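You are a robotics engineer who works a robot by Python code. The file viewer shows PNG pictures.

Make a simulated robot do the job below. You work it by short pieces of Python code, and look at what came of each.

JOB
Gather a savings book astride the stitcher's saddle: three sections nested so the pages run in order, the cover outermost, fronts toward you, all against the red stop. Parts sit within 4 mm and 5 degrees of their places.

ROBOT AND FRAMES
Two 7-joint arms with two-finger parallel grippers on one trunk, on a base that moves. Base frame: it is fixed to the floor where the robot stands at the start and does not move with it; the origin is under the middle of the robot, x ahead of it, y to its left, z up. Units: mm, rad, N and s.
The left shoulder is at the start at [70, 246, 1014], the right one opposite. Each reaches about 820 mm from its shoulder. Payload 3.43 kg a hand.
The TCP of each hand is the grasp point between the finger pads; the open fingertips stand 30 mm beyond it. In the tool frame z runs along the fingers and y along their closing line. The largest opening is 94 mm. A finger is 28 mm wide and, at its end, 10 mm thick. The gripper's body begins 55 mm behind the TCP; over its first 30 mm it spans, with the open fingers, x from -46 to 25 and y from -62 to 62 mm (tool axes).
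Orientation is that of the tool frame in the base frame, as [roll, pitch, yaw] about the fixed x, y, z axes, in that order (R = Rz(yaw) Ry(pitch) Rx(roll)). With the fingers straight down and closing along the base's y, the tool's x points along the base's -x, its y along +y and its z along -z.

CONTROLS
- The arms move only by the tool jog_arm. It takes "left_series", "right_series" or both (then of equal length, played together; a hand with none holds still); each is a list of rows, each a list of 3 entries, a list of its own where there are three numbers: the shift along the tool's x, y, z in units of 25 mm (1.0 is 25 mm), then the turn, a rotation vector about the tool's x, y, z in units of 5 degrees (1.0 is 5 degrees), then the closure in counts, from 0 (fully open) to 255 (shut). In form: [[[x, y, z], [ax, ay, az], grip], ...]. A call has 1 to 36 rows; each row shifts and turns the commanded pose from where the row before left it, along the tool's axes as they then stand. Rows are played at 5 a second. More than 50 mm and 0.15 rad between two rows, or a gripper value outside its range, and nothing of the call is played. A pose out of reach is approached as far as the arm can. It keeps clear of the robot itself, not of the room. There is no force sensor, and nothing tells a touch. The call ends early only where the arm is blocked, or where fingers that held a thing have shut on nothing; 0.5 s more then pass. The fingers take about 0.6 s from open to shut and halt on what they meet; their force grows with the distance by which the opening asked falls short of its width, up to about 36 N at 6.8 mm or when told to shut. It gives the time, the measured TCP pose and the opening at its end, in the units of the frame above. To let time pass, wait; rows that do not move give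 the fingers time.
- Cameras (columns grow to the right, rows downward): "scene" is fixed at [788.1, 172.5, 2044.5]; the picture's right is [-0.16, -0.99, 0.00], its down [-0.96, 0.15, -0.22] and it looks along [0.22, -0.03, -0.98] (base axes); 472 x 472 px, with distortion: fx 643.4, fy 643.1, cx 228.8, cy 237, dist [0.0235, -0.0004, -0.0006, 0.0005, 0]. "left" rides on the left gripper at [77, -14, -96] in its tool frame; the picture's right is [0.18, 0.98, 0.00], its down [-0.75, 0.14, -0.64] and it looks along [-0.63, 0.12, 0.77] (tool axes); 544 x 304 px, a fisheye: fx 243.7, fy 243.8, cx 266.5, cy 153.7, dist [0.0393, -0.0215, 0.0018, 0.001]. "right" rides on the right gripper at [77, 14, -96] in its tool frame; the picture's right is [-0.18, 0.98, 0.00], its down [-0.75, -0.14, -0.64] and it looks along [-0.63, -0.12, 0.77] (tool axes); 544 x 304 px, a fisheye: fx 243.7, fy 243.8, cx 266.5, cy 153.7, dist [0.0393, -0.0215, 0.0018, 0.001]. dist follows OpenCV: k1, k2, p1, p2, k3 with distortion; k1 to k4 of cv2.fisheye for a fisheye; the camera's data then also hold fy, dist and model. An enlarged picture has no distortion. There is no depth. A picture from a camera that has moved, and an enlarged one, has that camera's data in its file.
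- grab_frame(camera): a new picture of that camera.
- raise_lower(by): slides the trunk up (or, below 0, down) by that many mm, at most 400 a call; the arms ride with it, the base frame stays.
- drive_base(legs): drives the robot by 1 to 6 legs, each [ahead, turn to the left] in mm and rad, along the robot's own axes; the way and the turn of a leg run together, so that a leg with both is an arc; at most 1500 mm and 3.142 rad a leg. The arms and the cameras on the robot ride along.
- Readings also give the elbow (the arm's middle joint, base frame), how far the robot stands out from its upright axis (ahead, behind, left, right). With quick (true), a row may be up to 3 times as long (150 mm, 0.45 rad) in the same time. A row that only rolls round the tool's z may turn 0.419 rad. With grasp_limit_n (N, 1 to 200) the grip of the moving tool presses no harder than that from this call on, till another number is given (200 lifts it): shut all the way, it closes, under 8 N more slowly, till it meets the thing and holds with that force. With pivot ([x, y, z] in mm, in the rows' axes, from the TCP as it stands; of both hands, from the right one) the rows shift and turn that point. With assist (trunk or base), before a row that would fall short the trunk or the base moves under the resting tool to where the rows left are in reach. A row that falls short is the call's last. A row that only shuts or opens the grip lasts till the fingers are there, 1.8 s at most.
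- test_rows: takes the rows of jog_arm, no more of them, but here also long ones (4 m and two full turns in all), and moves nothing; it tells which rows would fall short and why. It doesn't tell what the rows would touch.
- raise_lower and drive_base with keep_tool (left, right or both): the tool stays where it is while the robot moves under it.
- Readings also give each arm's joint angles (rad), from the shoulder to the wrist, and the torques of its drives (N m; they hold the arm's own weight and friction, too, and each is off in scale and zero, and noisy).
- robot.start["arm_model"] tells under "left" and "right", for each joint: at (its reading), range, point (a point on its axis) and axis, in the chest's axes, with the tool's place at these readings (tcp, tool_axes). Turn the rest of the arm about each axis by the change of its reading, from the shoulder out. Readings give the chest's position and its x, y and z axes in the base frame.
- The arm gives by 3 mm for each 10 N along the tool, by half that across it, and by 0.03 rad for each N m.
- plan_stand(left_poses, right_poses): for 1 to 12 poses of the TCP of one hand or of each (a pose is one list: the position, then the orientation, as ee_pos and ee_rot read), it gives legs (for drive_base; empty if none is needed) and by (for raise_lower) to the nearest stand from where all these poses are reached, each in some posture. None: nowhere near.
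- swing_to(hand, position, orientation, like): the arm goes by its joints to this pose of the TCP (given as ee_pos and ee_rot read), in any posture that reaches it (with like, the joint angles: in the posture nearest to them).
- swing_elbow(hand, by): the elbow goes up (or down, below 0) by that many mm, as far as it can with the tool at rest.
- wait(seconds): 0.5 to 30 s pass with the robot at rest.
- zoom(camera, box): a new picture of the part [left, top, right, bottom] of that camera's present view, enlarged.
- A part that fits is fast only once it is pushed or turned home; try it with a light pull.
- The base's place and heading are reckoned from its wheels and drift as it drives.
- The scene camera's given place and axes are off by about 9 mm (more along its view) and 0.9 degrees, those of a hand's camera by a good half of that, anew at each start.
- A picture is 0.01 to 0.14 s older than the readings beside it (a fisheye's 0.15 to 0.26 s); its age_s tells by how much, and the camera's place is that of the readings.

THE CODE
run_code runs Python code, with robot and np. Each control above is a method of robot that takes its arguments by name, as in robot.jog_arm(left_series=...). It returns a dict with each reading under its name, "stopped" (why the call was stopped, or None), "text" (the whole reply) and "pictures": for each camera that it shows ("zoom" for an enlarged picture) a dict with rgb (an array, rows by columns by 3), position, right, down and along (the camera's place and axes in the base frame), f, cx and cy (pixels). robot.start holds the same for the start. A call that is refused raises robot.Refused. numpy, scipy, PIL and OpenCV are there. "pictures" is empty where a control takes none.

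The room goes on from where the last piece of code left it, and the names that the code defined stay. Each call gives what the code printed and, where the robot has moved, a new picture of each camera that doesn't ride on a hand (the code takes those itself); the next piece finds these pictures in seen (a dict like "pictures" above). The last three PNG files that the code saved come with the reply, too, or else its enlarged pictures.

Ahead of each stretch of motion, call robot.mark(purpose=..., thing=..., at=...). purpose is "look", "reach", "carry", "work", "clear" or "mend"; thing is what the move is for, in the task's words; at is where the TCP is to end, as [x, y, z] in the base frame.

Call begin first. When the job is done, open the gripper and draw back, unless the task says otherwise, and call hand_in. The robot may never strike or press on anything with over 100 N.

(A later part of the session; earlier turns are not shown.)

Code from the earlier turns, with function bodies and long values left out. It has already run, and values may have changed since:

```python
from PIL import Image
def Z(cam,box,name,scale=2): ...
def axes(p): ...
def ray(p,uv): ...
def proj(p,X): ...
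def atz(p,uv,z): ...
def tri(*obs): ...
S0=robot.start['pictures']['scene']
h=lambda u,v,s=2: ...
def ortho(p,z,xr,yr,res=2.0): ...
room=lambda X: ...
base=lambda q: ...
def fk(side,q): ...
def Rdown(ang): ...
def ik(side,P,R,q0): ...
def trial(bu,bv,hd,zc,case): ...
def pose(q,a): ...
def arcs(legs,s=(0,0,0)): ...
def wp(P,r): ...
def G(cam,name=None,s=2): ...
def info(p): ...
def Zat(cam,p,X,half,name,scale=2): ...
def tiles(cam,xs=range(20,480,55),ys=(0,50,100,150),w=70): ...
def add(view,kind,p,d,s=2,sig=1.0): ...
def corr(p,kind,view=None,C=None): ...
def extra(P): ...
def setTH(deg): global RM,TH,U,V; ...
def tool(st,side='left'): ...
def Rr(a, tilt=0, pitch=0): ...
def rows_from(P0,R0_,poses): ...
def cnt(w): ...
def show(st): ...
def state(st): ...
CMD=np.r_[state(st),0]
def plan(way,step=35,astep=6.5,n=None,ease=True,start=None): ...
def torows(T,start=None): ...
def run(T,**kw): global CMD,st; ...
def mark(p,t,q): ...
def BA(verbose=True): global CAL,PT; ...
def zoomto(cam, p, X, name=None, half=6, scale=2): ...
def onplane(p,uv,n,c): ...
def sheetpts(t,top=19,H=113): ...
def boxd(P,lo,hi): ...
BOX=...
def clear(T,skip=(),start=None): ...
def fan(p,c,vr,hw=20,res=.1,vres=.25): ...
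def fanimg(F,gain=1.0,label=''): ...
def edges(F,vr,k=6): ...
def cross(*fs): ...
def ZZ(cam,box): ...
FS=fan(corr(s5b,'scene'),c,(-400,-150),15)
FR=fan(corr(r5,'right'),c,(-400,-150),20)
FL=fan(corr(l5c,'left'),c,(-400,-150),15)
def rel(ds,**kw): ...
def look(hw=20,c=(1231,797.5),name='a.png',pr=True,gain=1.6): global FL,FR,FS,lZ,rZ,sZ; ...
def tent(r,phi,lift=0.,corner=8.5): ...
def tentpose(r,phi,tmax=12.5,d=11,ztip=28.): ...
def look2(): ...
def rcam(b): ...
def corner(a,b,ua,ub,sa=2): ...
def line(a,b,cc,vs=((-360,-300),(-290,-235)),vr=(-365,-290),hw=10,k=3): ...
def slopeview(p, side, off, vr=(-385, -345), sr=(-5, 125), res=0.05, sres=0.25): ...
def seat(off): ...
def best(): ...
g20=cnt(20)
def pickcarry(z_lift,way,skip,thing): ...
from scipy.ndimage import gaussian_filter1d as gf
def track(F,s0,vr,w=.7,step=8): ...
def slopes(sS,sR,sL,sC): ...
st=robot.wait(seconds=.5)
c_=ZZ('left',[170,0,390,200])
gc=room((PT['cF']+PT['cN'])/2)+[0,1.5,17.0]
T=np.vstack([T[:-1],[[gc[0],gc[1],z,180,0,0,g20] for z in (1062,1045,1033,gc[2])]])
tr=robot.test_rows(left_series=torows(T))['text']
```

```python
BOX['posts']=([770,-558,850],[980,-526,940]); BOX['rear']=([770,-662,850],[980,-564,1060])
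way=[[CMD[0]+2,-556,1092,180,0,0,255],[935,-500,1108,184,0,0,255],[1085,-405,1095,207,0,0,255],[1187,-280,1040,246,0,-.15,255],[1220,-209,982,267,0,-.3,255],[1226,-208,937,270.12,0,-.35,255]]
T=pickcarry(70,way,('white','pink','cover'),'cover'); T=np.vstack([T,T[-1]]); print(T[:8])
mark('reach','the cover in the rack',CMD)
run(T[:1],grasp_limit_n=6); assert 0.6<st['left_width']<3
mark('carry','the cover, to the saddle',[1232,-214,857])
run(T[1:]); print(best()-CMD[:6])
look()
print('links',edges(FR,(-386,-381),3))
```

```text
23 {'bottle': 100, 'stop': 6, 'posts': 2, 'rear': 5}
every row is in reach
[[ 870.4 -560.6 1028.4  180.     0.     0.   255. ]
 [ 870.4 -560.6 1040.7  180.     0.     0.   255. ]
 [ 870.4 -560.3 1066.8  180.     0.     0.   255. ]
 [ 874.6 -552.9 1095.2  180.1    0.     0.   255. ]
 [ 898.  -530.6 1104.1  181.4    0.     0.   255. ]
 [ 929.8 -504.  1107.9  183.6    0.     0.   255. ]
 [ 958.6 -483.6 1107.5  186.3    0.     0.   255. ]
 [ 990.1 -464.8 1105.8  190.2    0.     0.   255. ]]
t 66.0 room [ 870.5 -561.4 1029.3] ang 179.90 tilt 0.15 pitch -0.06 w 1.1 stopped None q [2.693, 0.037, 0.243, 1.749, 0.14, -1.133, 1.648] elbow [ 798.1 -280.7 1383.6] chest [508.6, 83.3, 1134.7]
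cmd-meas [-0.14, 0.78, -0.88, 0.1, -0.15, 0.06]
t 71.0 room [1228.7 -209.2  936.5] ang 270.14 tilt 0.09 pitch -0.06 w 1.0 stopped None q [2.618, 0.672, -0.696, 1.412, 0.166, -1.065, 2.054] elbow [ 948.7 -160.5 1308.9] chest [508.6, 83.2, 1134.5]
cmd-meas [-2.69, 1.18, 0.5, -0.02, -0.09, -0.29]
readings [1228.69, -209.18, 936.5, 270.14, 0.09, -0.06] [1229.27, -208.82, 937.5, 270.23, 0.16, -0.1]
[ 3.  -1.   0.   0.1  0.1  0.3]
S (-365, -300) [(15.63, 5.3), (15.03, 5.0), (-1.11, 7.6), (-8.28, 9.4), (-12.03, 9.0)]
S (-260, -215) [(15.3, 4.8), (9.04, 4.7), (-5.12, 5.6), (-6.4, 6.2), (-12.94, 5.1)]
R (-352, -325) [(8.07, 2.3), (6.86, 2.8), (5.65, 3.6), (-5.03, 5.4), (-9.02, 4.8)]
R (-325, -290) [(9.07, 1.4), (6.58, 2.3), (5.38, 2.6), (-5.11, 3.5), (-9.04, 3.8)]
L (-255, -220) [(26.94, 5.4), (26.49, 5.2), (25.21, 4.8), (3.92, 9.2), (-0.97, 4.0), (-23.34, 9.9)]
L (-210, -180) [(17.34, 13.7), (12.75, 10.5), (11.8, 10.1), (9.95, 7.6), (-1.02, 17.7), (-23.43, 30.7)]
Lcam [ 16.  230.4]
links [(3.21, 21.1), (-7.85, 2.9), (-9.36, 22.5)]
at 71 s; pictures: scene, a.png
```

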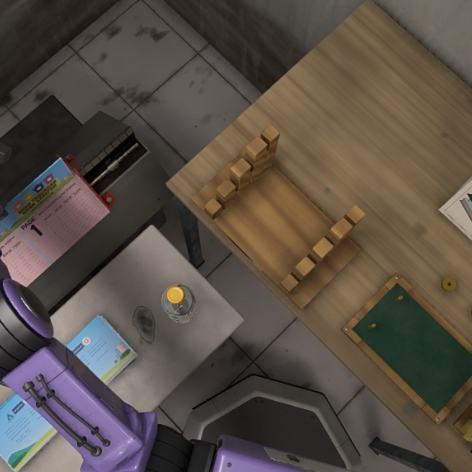

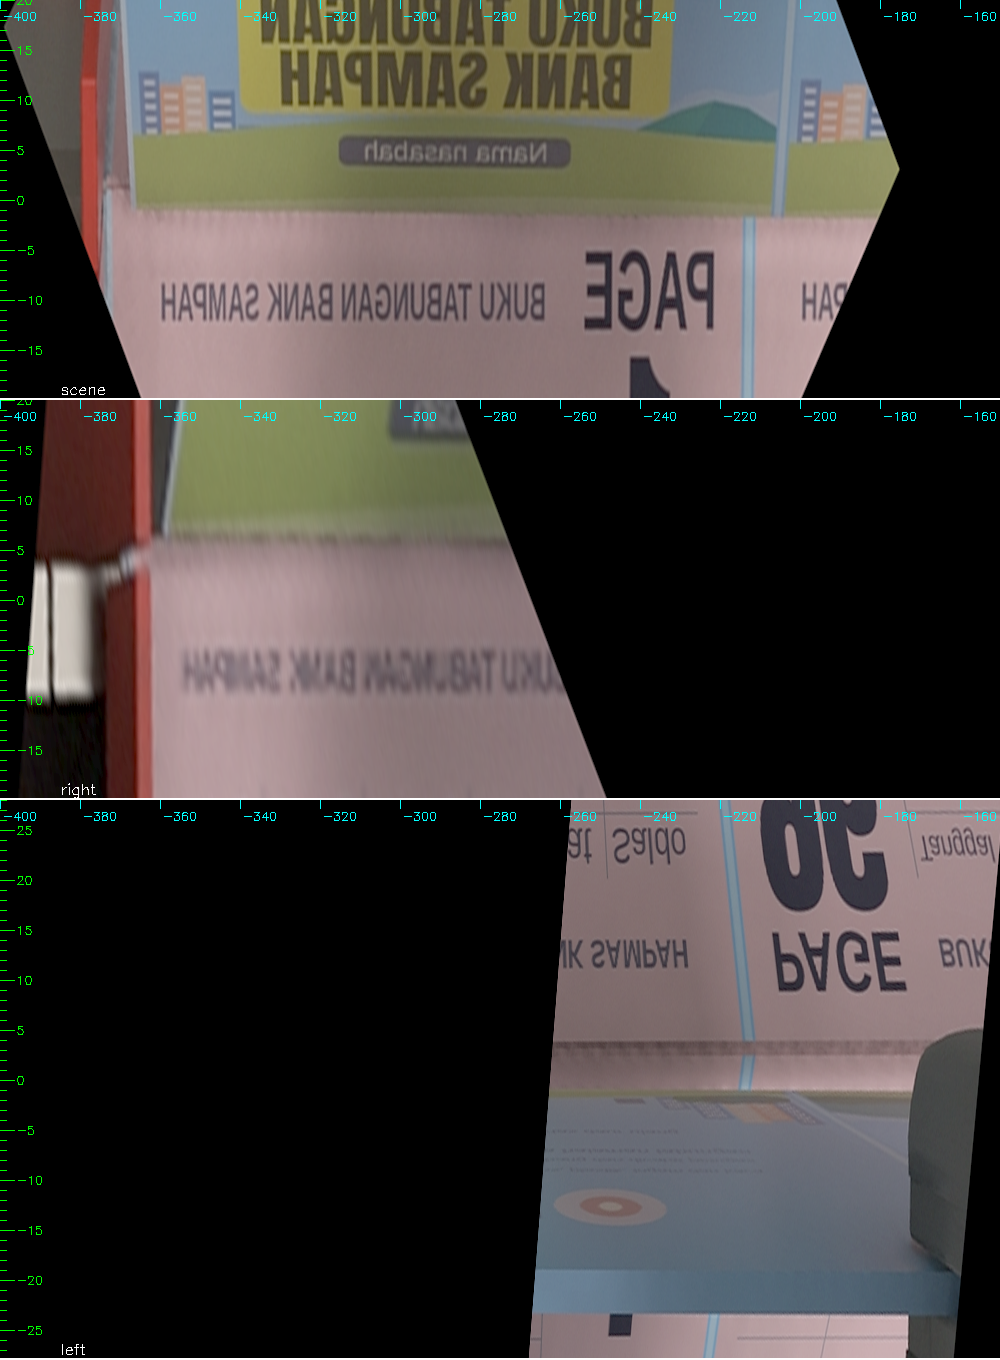

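```python
a=track(FS,-1.35,(-362,-186),w=.9); b=track(FR,6.75,(-354,-280),w=.55); bc=track(FR,5.5,(-354,-280),w=.5); c=track(FL,-1.0,(-260,-176),w=.35); d=track(FL,3.92,(-260,-176),w=.4)
print('S',a,'R',b,'Rcrest',bc,'L',c,'crest',d,'spine',track(FL,-23.4,(-260,-180)))
print('R band',track(FR,9.1,(-354,-280),w=.6),'R text',track(FR,-9.03,(-352,-266),w=.6))
du=c[1]-d[1]; print('du/dv',du,'dz/dv S',(a[1]-.0002-.929*du)/.369,'R',(b[1]-.661*du)/.75)
dS=a[0]-.4; dR=b[0]+.1-2.92; uL=(16-(d[0]-.7))*(227.4/230.4)-(16-c[0])*218/230.4-2.1
print('u',uL,'RL',(dR*.99-.661*uL)/.75,'SL',(dS-.929*uL)/.369,'SR',(dS*.75-.369*dR)/.453,(.929*dR-.661*dS)/.453)
```

```text
S (-1.13, -0.005, 0.032) R (6.74, -0.008, 0.017) Rcrest (5.57, -0.0078, 0.011) L (-0.93, -0.0006, 0.03) crest (3.78, 0.0015, 0.002) spine (-23.16, -0.002, 0.003)
R band (8.71, 0.0156, 0.078) R text (-9.07, -0.002, 0.037)
du/dv -0.0021 dz/dv S -0.008805149051490513 R -0.008815866666666667
u -5.367065972222221 RL 9.904574143518518 SL 9.36586527965974 SR -5.726225165562914 10.271545253863135
at 71 s; pictures: none, as the robot has not moved
```

```python
mark('work','open the cover on the saddle ridge',CMD[:3]+[15,-7,-6.7])
rel([(-.7,-4.8,-4.5,-.08,0,-.3),(0,-2.0,-2.1,-.04,0,-.12),(0,0,0),(0,0,0)]); print(best()-CMD[:6])
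look(); print('links',edges(FR,(-386,-381),3))
```

```text
t 72.2 room [1227.2 -216.1  931.8] ang 269.74 tilt 0.03 pitch -0.80 w 1.0 stopped None q [2.588, 0.663, -0.675, 1.412, 0.162, -1.052, 2.059] elbow [ 950.  -167.6 1309. ] chest [508.8, 83.2, 1134.5]
cmd-meas [-1.89, 1.31, -1.4, 0.26, -0.03, 0.03]
readings [1227.19, -216.11, 931.8, 269.74, 0.03, -0.8] [1226.43, -215.99, 931.27, 269.69, 0.05, -0.8]
[ 1.5 -1.2  1.1 -0.3  0.  -0. ]
S (-365, -300) [(16.74, 5.9), (15.99, 6.8), (10.47, 6.2), (-8.27, 7.4), (-12.02, 7.4)]
S (-260, -215) [(5.85, 3.6), (2.55, 3.9), (-6.4, 5.7), (-8.81, 3.0), (-12.94, 6.6)]
R (-352, -325) [(18.12, 2.7), (15.73, 2.3), (-1.26, 3.2), (-5.03, 4.4), (-9.11, 4.6)]
R (-325, -290) [(19.04, 2.5), (9.79, 2.7), (8.58, 3.5), (-5.18, 2.9), (-9.09, 3.7)]
L (-255, -220) [(24.69, 5.3), (1.86, 14.5), (1.18, 8.5), (0.39, 8.4), (-3.61, 6.4), (-25.49, 14.3)]
L (-210, -180) [(15.25, 14.4), (10.68, 11.0), (9.76, 11.5), (7.22, 10.1), (1.98, 14.7), (-25.32, 30.1)]
Lcam [ 12.7 223.3]
links [(3.21, 20.8), (-7.88, 3.0), (-9.38, 22.2)]
at 72 s; pictures: scene, a.png
```

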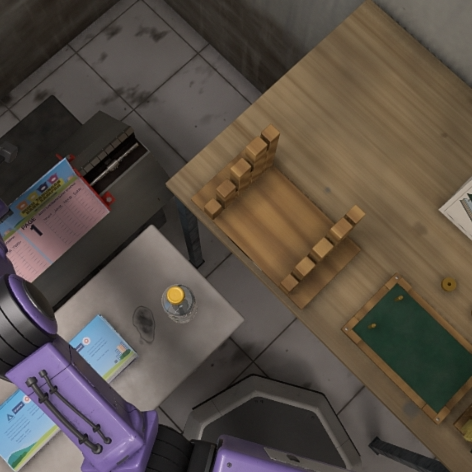

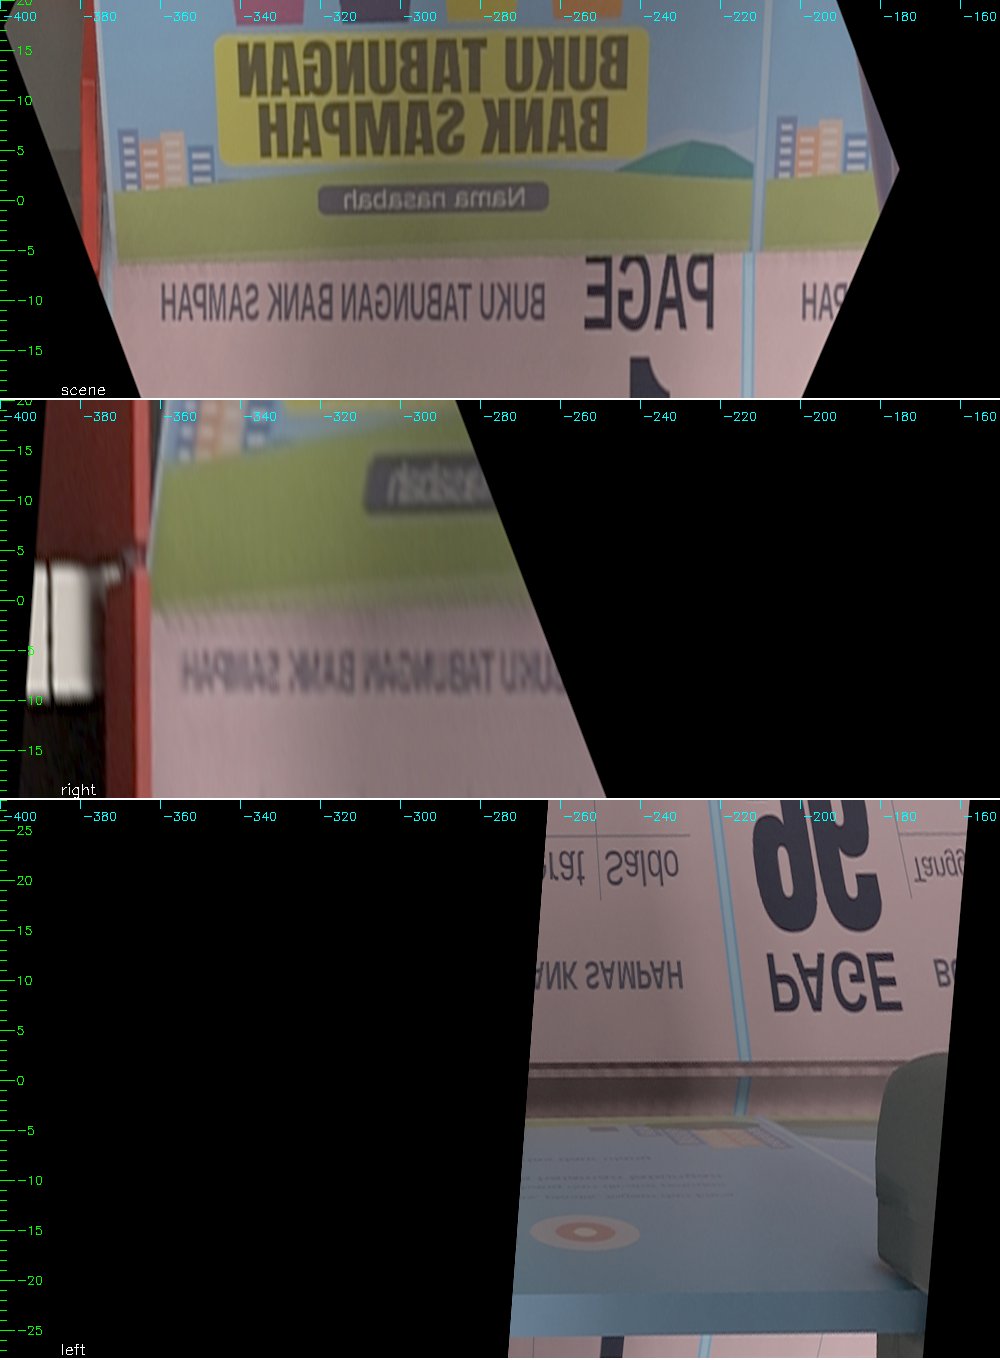

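```python
a=track(FS,-6.0,(-364,-260),w=1.0); b=track(FR,-1.0,(-356,-268),w=.9); c=track(FL,-3.55,(-262,-184),w=.4); d=track(FL,1.9,(-262,-184),w=.35)
print('S',a,'R',b,'L',c,'crest',d,'spine',track(FL,-25.4,(-262,-184)),'R text',track(FR,-9.1,(-352,-266),w=.6))
du=c[1]-d[1]; print('du/dv',du,'dz/dv S',(a[1]-.0002-.929*du)/.369,'R',(b[1]-.661*du)/.75)
dS=a[0]-.4; dR=b[0]-2.92; uL=(12.7-(d[0]-.7))*(220.3/223.3)-(12.7-c[0])*218/223.3-2.1
print('u',uL,'RL',(dR-.661*uL)/.75,'SL',(dS-.929*uL)/.369,'SR',(dS*.75-.369*dR)/.453,(.929*dR-.661*dS)/.453)
```

```text
S (-6.16, 0.0082, 0.022) R (-1.18, 0.0103, 0.043) L (-3.3, -0.0044, 0.109) crest (1.62, 0.0027, 0.0) spine (-25.94, 0.0046, 0.002) R text (-9.1, -0.0019, 0.032)
du/dv -0.0071 dz/dv S 0.039555284552845536 R 0.0199908
u -6.098504254366322 RL -0.0918515838184805 SL -2.4240909151590433 SR -7.5211920529801315 1.1639293598234006
at 72 s; pictures: none, as the robot has not moved
```

```python
rel([(.8,-.7,-.4,.1,0,.5),(0,0,0),(0,0,0)]); print(best()-CMD[:6])
look(); print('links',edges(FR,(-386,-381),3))
def chroma(F,vr,sr,step=8):
    # green (cover's fore-edge) against pink
    out=[]
    for v in np.arange(vr[0],vr[1]-step+.1,step):
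        m=(F['v']>=v)&(F['v']<v+step); pr=F['im'][:,m].astype(float).mean(1); g=np.linalg.norm(gf(pr,2.5,axis=0,order=1),axis=1)
        k=np.where((F['s']>sr[0])&(F['s']<sr[1]))[0]; i=k[np.argmax(g[k])]; out.append((int(v+step/2),round(float(F['s'][i]),2)))
    return out
print(chroma(FS,(-366,-258),(-7.5,-3)));print(chroma(FR,(-356,-268),(-3.5,2.5)))
```

```text
t 72.8 room [1228.2 -216.1  930.6] ang 270.20 tilt 0.09 pitch -0.11 w 1.0 stopped None q [2.592, 0.67, -0.675, 1.408, 0.168, -1.051, 2.059] elbow [ 952.4 -164.  1306.7] chest [508.7, 83.4, 1134.5]
cmd-meas [-2.09, 0.55, -0.6, -0.1, -0.09, -0.16]
readings [1228.19, -216.05, 930.6, 270.2, 0.09, -0.11] [1226.77, -216.29, 929.73, 270.25, -0.01, -0.16]
[ 1.4 -0.7  0.2  0.1  0.   0.1]
S (-365, -300) [(19.65, 6.8), (17.92, 7.6), (12.41, 7.3), (-8.28, 7.7), (-12.03, 7.7)]
S (-260, -215) [(5.29, 4.0), (-4.57, 5.8), (-5.18, 5.3), (-6.4, 5.4), (-12.93, 6.0)]
R (-352, -325) [(19.71, 2.0), (17.45, 2.5), (0.32, 3.7), (-5.05, 4.5), (-9.12, 4.4)]
R (-325, -290) [(15.76, 3.9), (10.8, 3.0), (9.68, 3.6), (-5.22, 2.8), (-9.1, 3.5)]
L (-255, -220) [(24.82, 6.2), (2.0, 16.9), (1.32, 9.5), (0.54, 9.5), (-3.12, 10.4), (-24.88, 16.0)]
L (-210, -180) [(15.27, 16.4), (10.71, 12.5), (9.74, 12.1), (7.92, 9.8), (2.0, 16.9), (-25.0, 32.4)]
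Lcam [ 13.8 222.5]
links [(3.19, 20.1), (-7.95, 3.0), (-9.41, 21.5)]
[(-362, -4.0), (-354, -4.1), (-346, -4.1), (-338, -4.2), (-330, -4.2), (-322, -4.2), (-314, -4.2), (-306, -4.3), (-298, -4.3), (-290, -4.3), (-282, -4.4), (-274, -4.5), (-266, -4.5)]
[(-352, 0.4), (-344, 0.3), (-336, 0.3), (-328, 0.2), (-320, -0.0), (-312, -0.1), (-304, -0.1), (-296, 0.1), (-288, 0.2), (-280, 0.2), (-272, -0.0)]
at 73 s; pictures: scene, a.png
```

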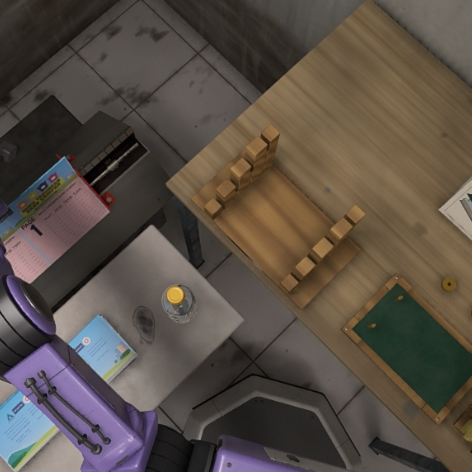

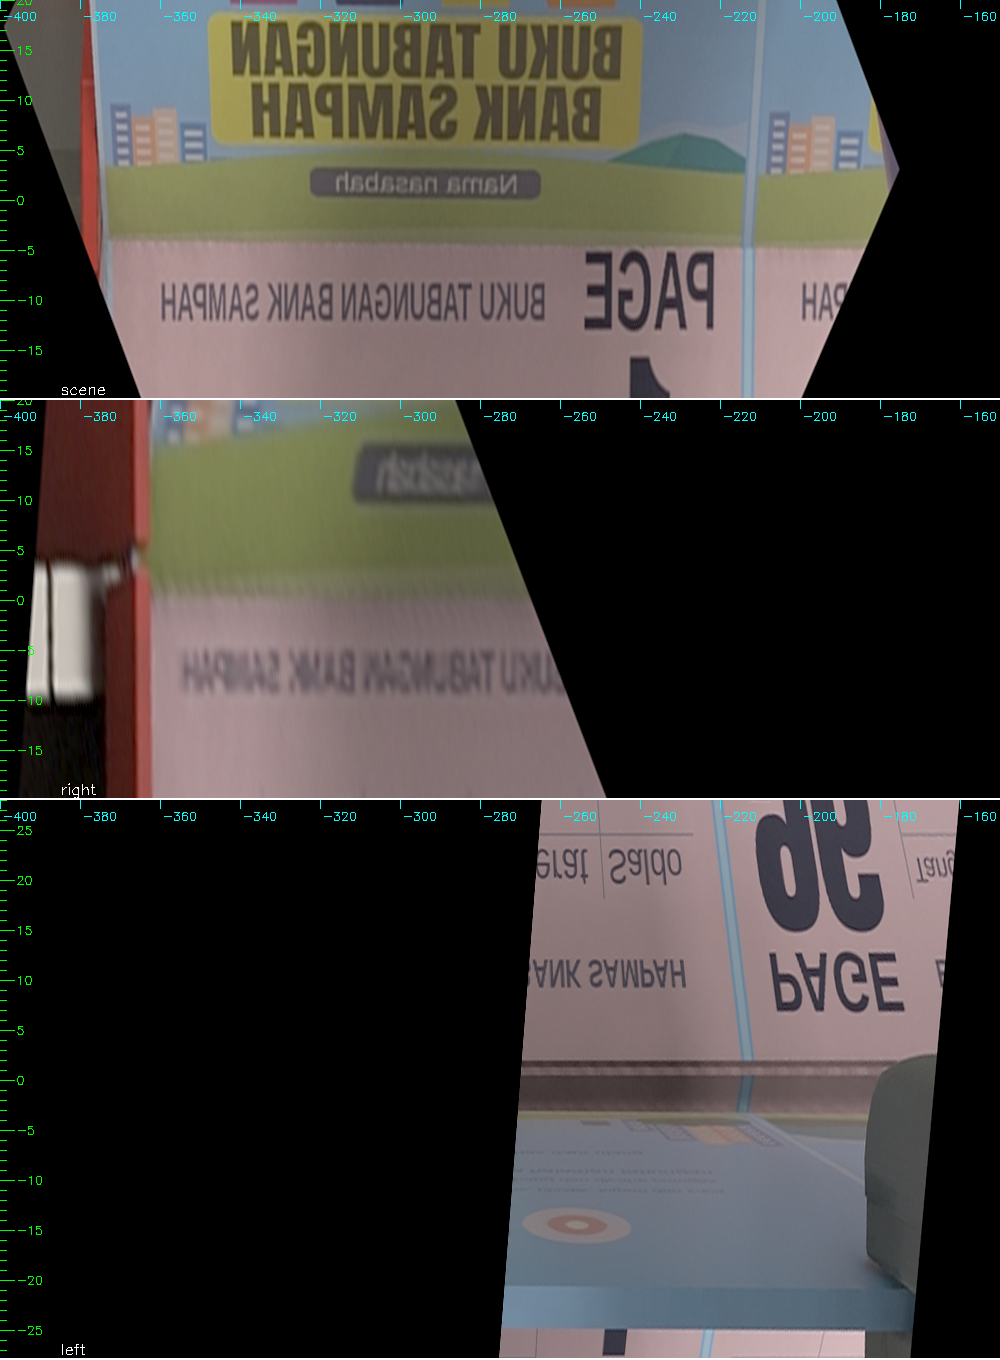

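```python
rel([(4,.4,.3),(5.5,0,0),(5.5,0,-.2),(0,0,0)]); print(best()-CMD[:6])
look(); print('links',edges(FR,(-386,-381),3)); print(chroma(FS,(-366,-190),(-4.6,1)))
```

```text
t 74.4 room [1240.8 -216.2  930.4] ang 270.09 tilt 0.15 pitch -0.06 w 2.3 stopped None q [2.552, 0.702, -0.651, 1.328, 0.182, -1.093, 2.061] elbow [ 959.1 -163.8 1295.4] chest [508.5, 83.1, 1134.5]
cmd-meas [0.27, 1.11, -0.3, 0.01, -0.15, -0.21]
readings [1240.83, -216.21, 930.4, 270.09, 0.15, -0.06] [1241.08, -216.68, 931.21, 270.1, 0.16, -0.03]
[-0.1 -1.3  0.7 -0.   0.2  0.2]
S (-365, -300) [(19.58, 7.9), (18.87, 6.8), (-1.28, 7.8), (-8.04, 8.9), (-11.81, 8.6)]
S (-260, -215) [(11.06, 4.1), (-1.48, 5.8), (-4.92, 6.5), (-6.21, 5.1), (-12.79, 6.4)]
R (-352, -325) [(19.68, 1.5), (2.97, 6.9), (-4.82, 5.5), (-6.84, 1.4), (-8.88, 5.6)]
R (-325, -290) [(19.62, 4.6), (14.31, 3.8), (13.12, 4.6), (-4.98, 3.7), (-8.89, 4.2)]
L (-255, -220) [(26.2, 4.8), (25.75, 4.2), (24.38, 3.6), (7.1, 3.3), (6.56, 4.6), (-9.41, 13.2)]
L (-210, -180) [(15.98, 11.5), (11.07, 8.3), (10.06, 9.2), (7.54, 9.0), (-9.41, 26.6), (-17.59, 13.7)]
Lcam [ 27.7 224.2]
links [(3.17, 21.8), (-7.94, 3.3), (-9.41, 23.0)]
[(-362, -1.2), (-354, -1.2), (-346, -1.2), (-338, -1.3), (-330, -1.3), (-322, -1.3), (-314, -1.3), (-306, -1.3), (-298, -1.3), (-290, -1.3), (-282, -1.3), (-274, -1.4), (-266, -1.3), (-258, -1.4), (-250, -4.5), (-242, -1.5), (-234, -1.5), (-226, -1.5), (-218, -1.5), (-210, -1.5), (-202, -1.6), (-194, -1.6)]
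at 74 s; pictures: scene, a.png
```

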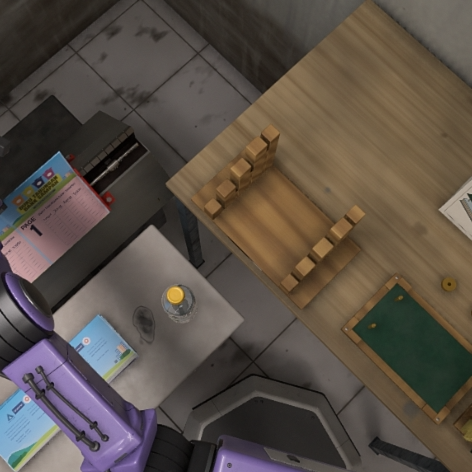

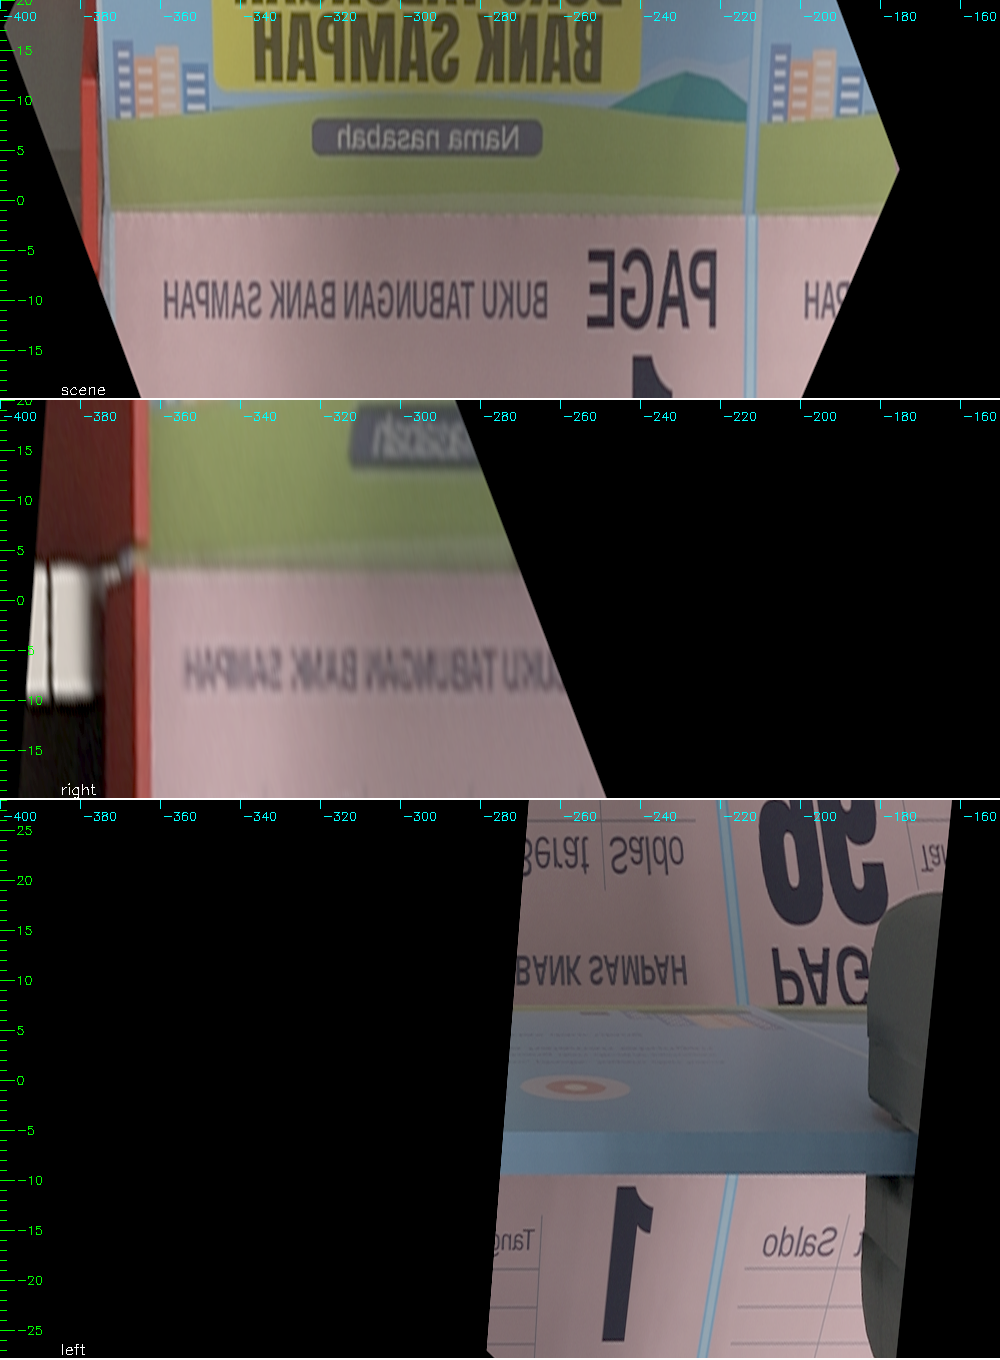

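```python
mark('carry','the cover, onto the saddle',CMD[:3]+[-8.5,-1.1,-74])
rel([(0,0,-5),(-4,-.6,-9),(-4.5,-.5,-14),(0,0,-17),(0,0,-17),(0,0,-12)])
pa,pb,pc_=look2()
```

```text
t 76.2 room [1234.  -217.6  856.2] ang 269.91 tilt 0.03 pitch -0.29 w 11.1 stopped None q [2.382, 0.768, -0.564, 1.328, 0.157, -0.929, 2.002] elbow [ 979.3 -172.4 1262.7] chest [508.4, 83.4, 1134.5]
cmd-meas [-1.44, 1.36, -0.1, 0.19, -0.03, 0.02]
at 76 s; pictures: scene, a.png, b.png, c.png
```

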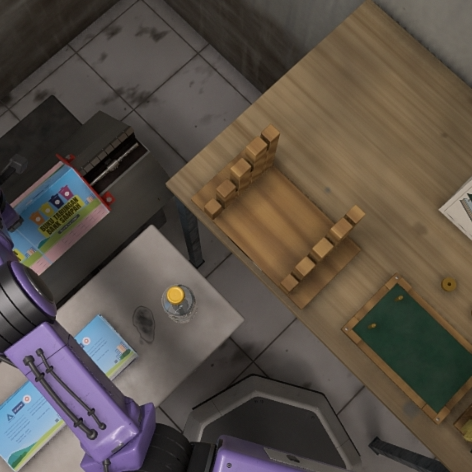

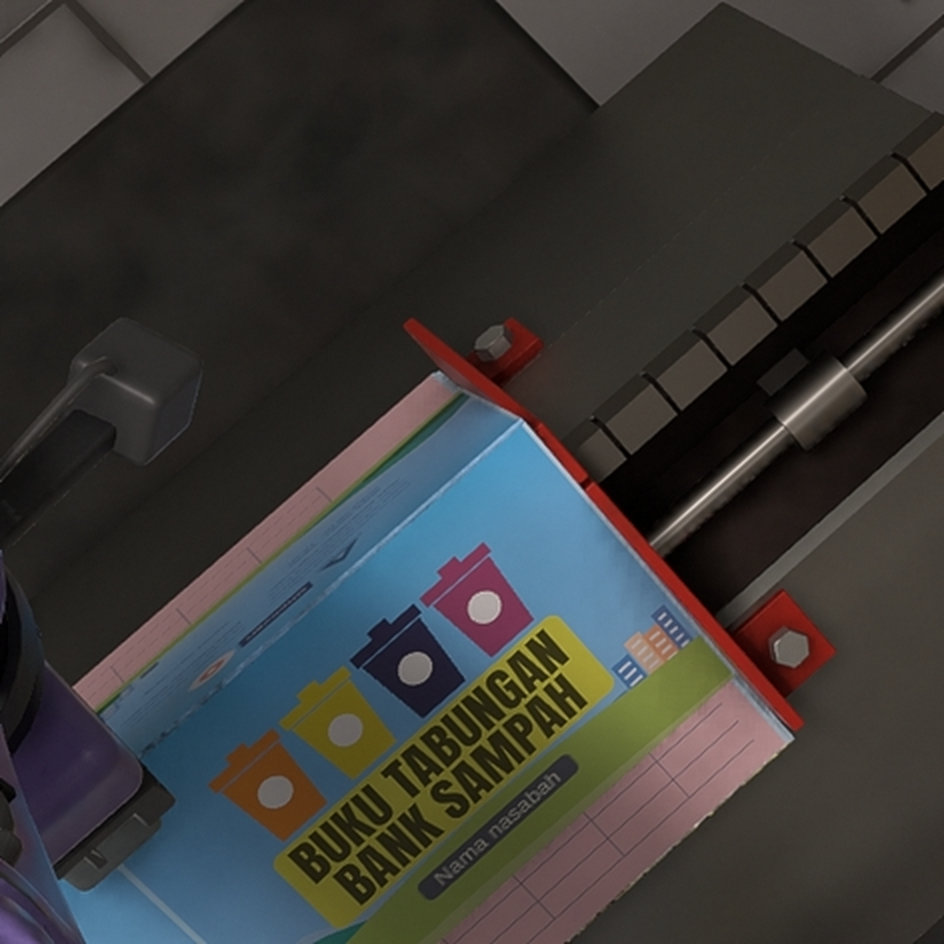

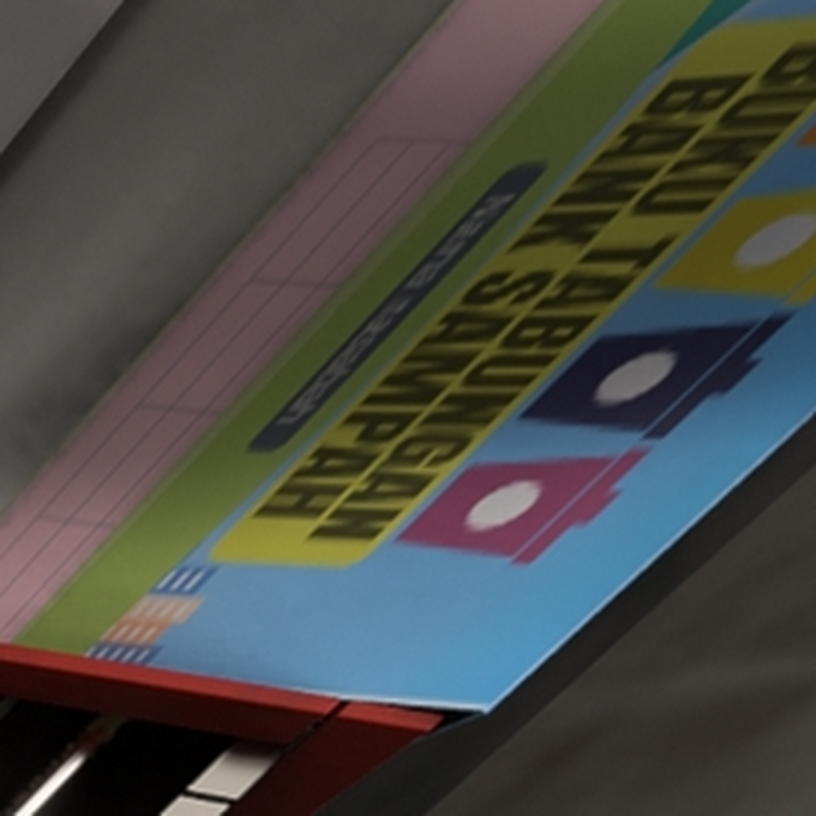

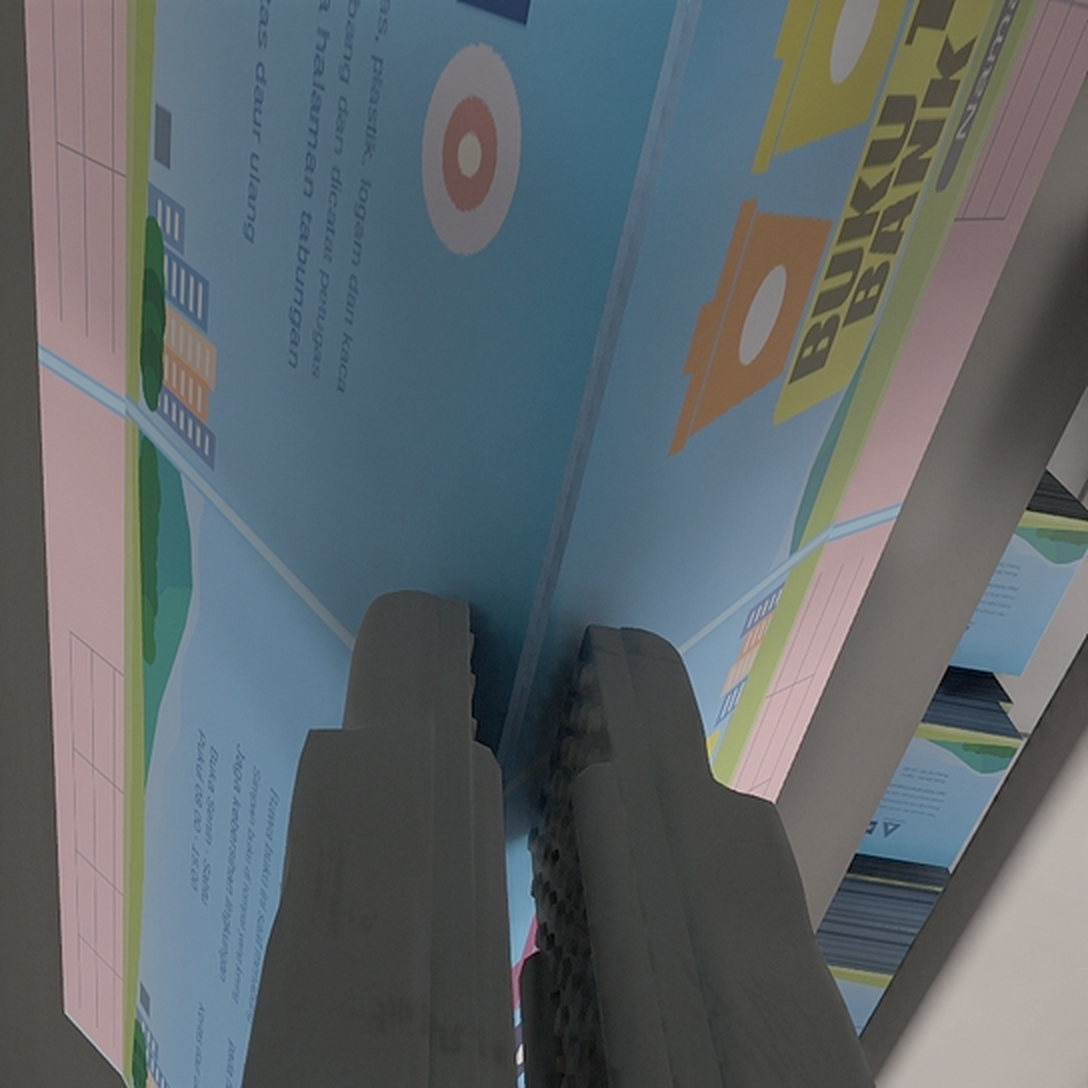

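```python
sc0=seat(3.0)
```

```text
at 76 s; pictures: a.png, b.png
```

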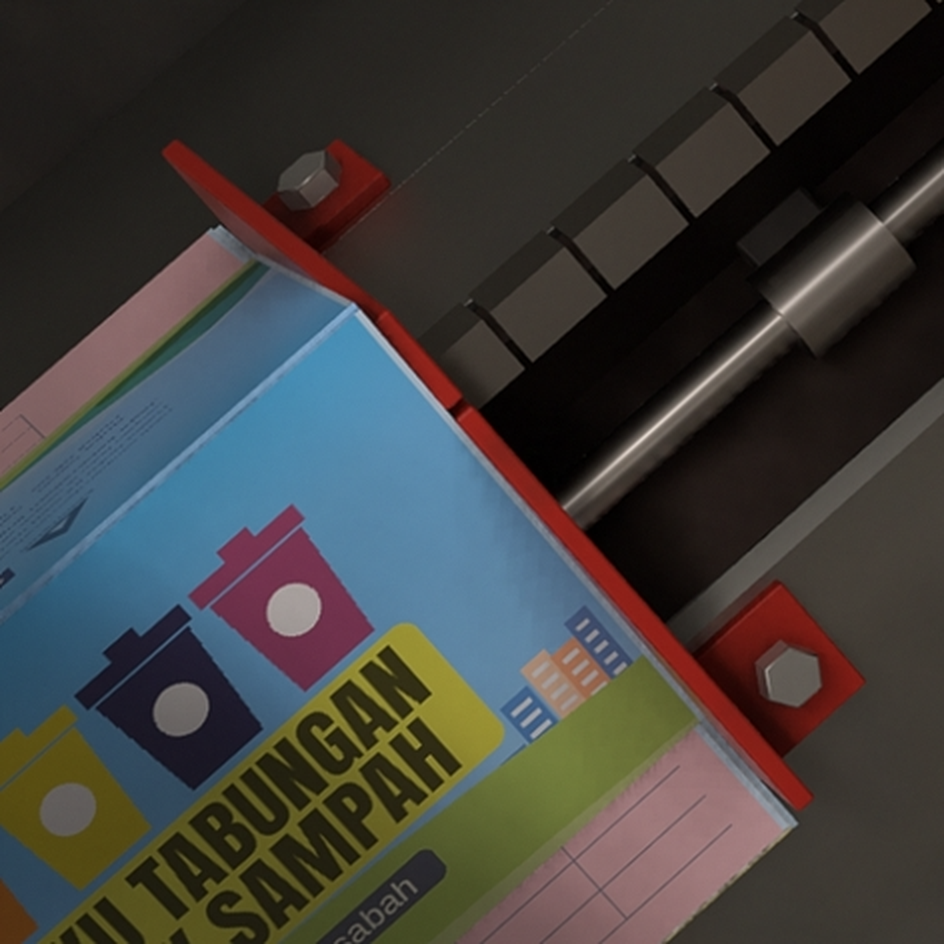

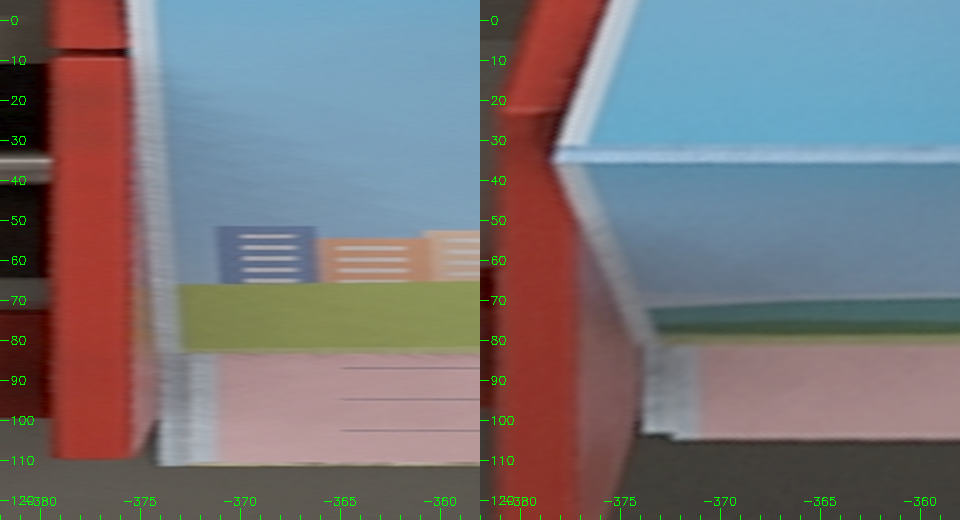

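```python
mark('clear','the cover',CMD[:3]+[-40,0,160])
rel([(0,0,0,0,0,0,g20),(0,0,6,0,0,0,170),(0,0,18,0,0,0,110),(-4,0,32,0,0,0,50),(-10,0,38,0,0,0,0),(-12,0,34),(-9,0,22),(-5,0,10)])
sc=seat(4.0)
c_=ZZ('left',[110,0,390,220]); Image.fromarray((255*(c_['rgb']/255.)**.75).astype(np.uint8)).resize((1088,1088),Image.LANCZOS).save('c.png')
```

```text
t 78.6 room [1193.2 -216.8 1016.2] ang 269.91 tilt 0.09 pitch -0.17 w 93.9 stopped None q [2.779, 0.457, -0.796, 1.566, 0.276, -1.176, 2.065] elbow [ 898.7 -167.9 1360.4] chest [508.1, 84.0, 1135.8]
cmd-meas [-0.55, 0.61, -0.1, 0.19, -0.09, -0.1]
at 79 s; pictures: scene, a.png, b.png, c.png
```

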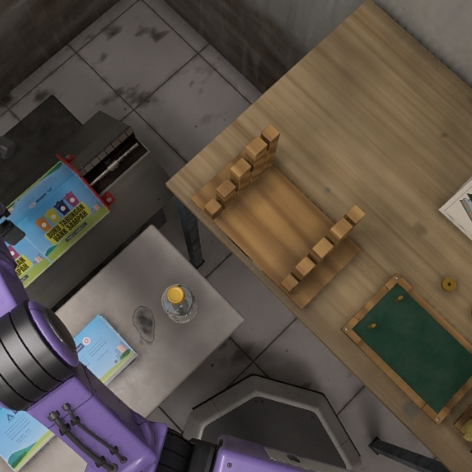

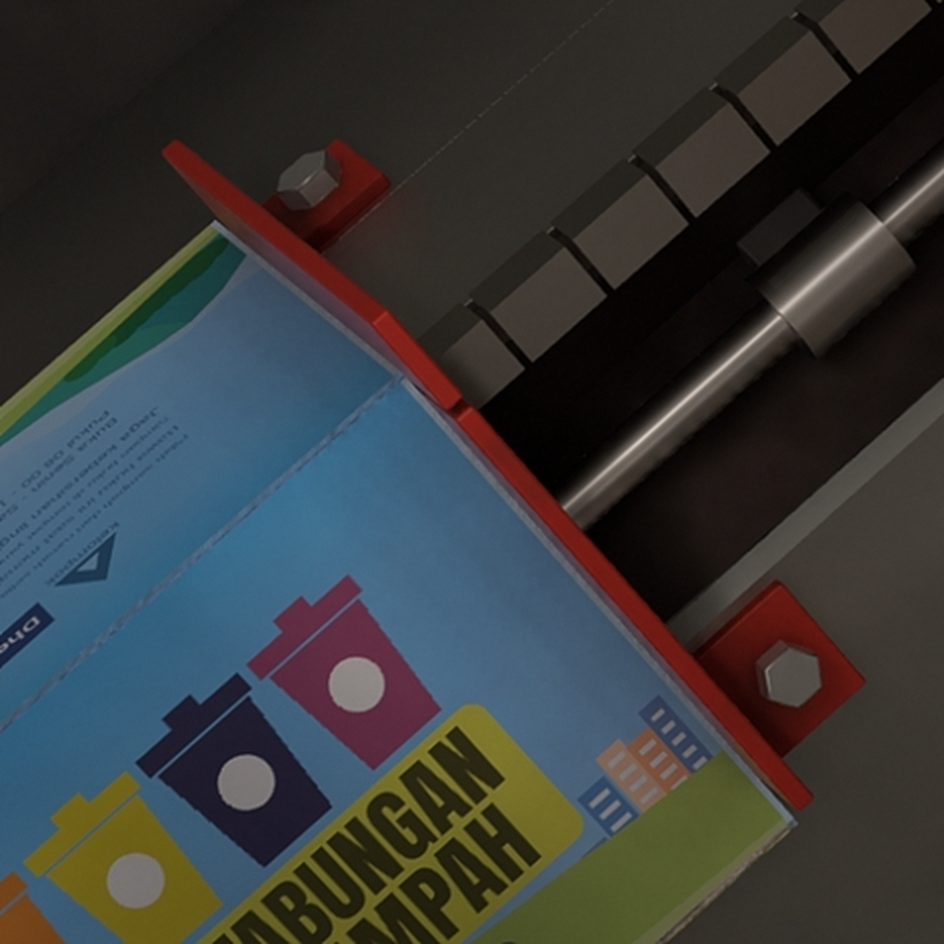

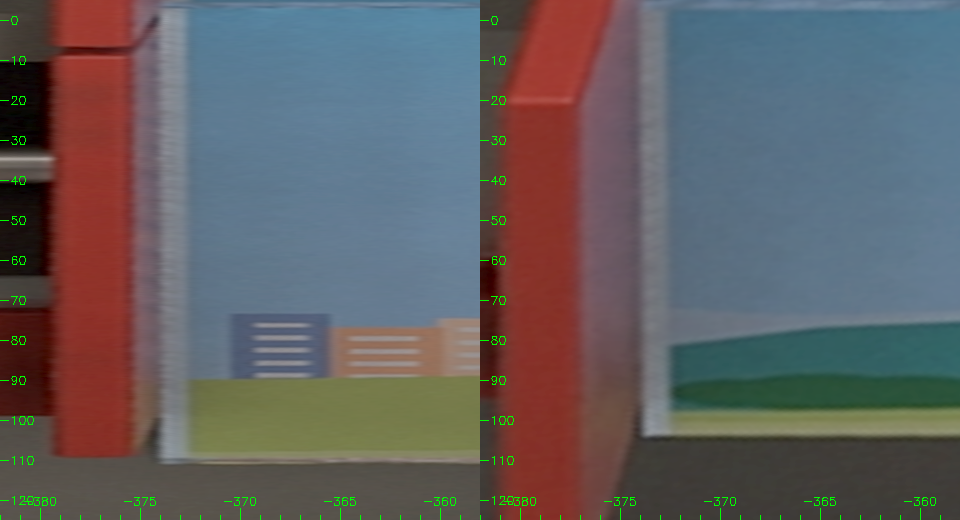

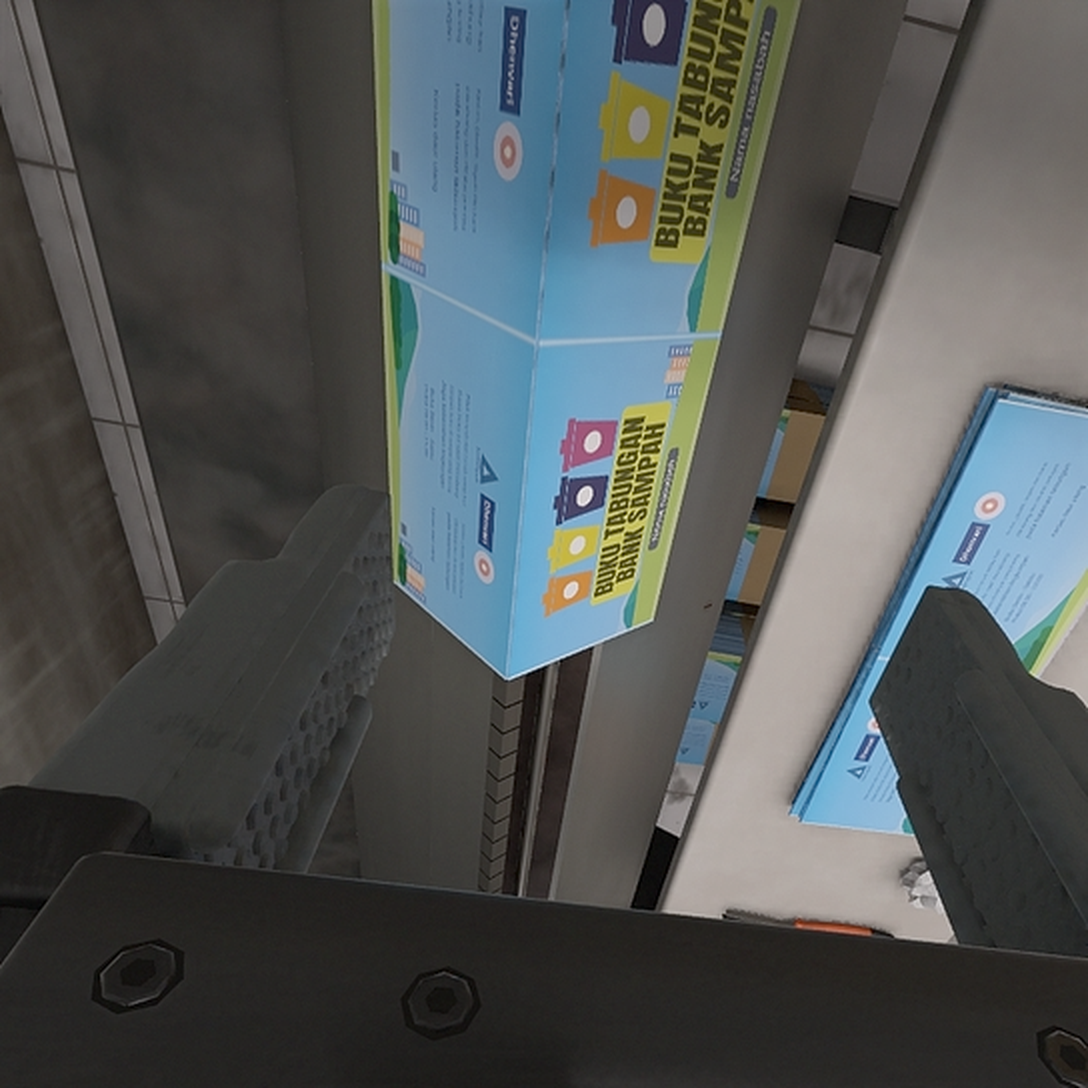

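```python
Lf=G('left'); pf=corr(Lf,'left')
u,v=proj(pf,base([1231,-54,800]))[0]
zf=Z('left',[int(u-40),int(v-45),int(u+45),int(v+20)],'a.png')
pz=corr(zf,'left')
Image.fromarray(np.hstack([slopeview(pz,-1,4,(-66,-42)),slopeview(pz,1,4,(-66,-42))])).save('b.png')
Sf=robot.grab_frame(camera='scene')['pictures']['scene']
Image.fromarray(np.hstack([S0['rgb'],Sf['rgb']])).save('c.png')
```

```text
at 79 s; pictures: a.png, b.png, c.png
```

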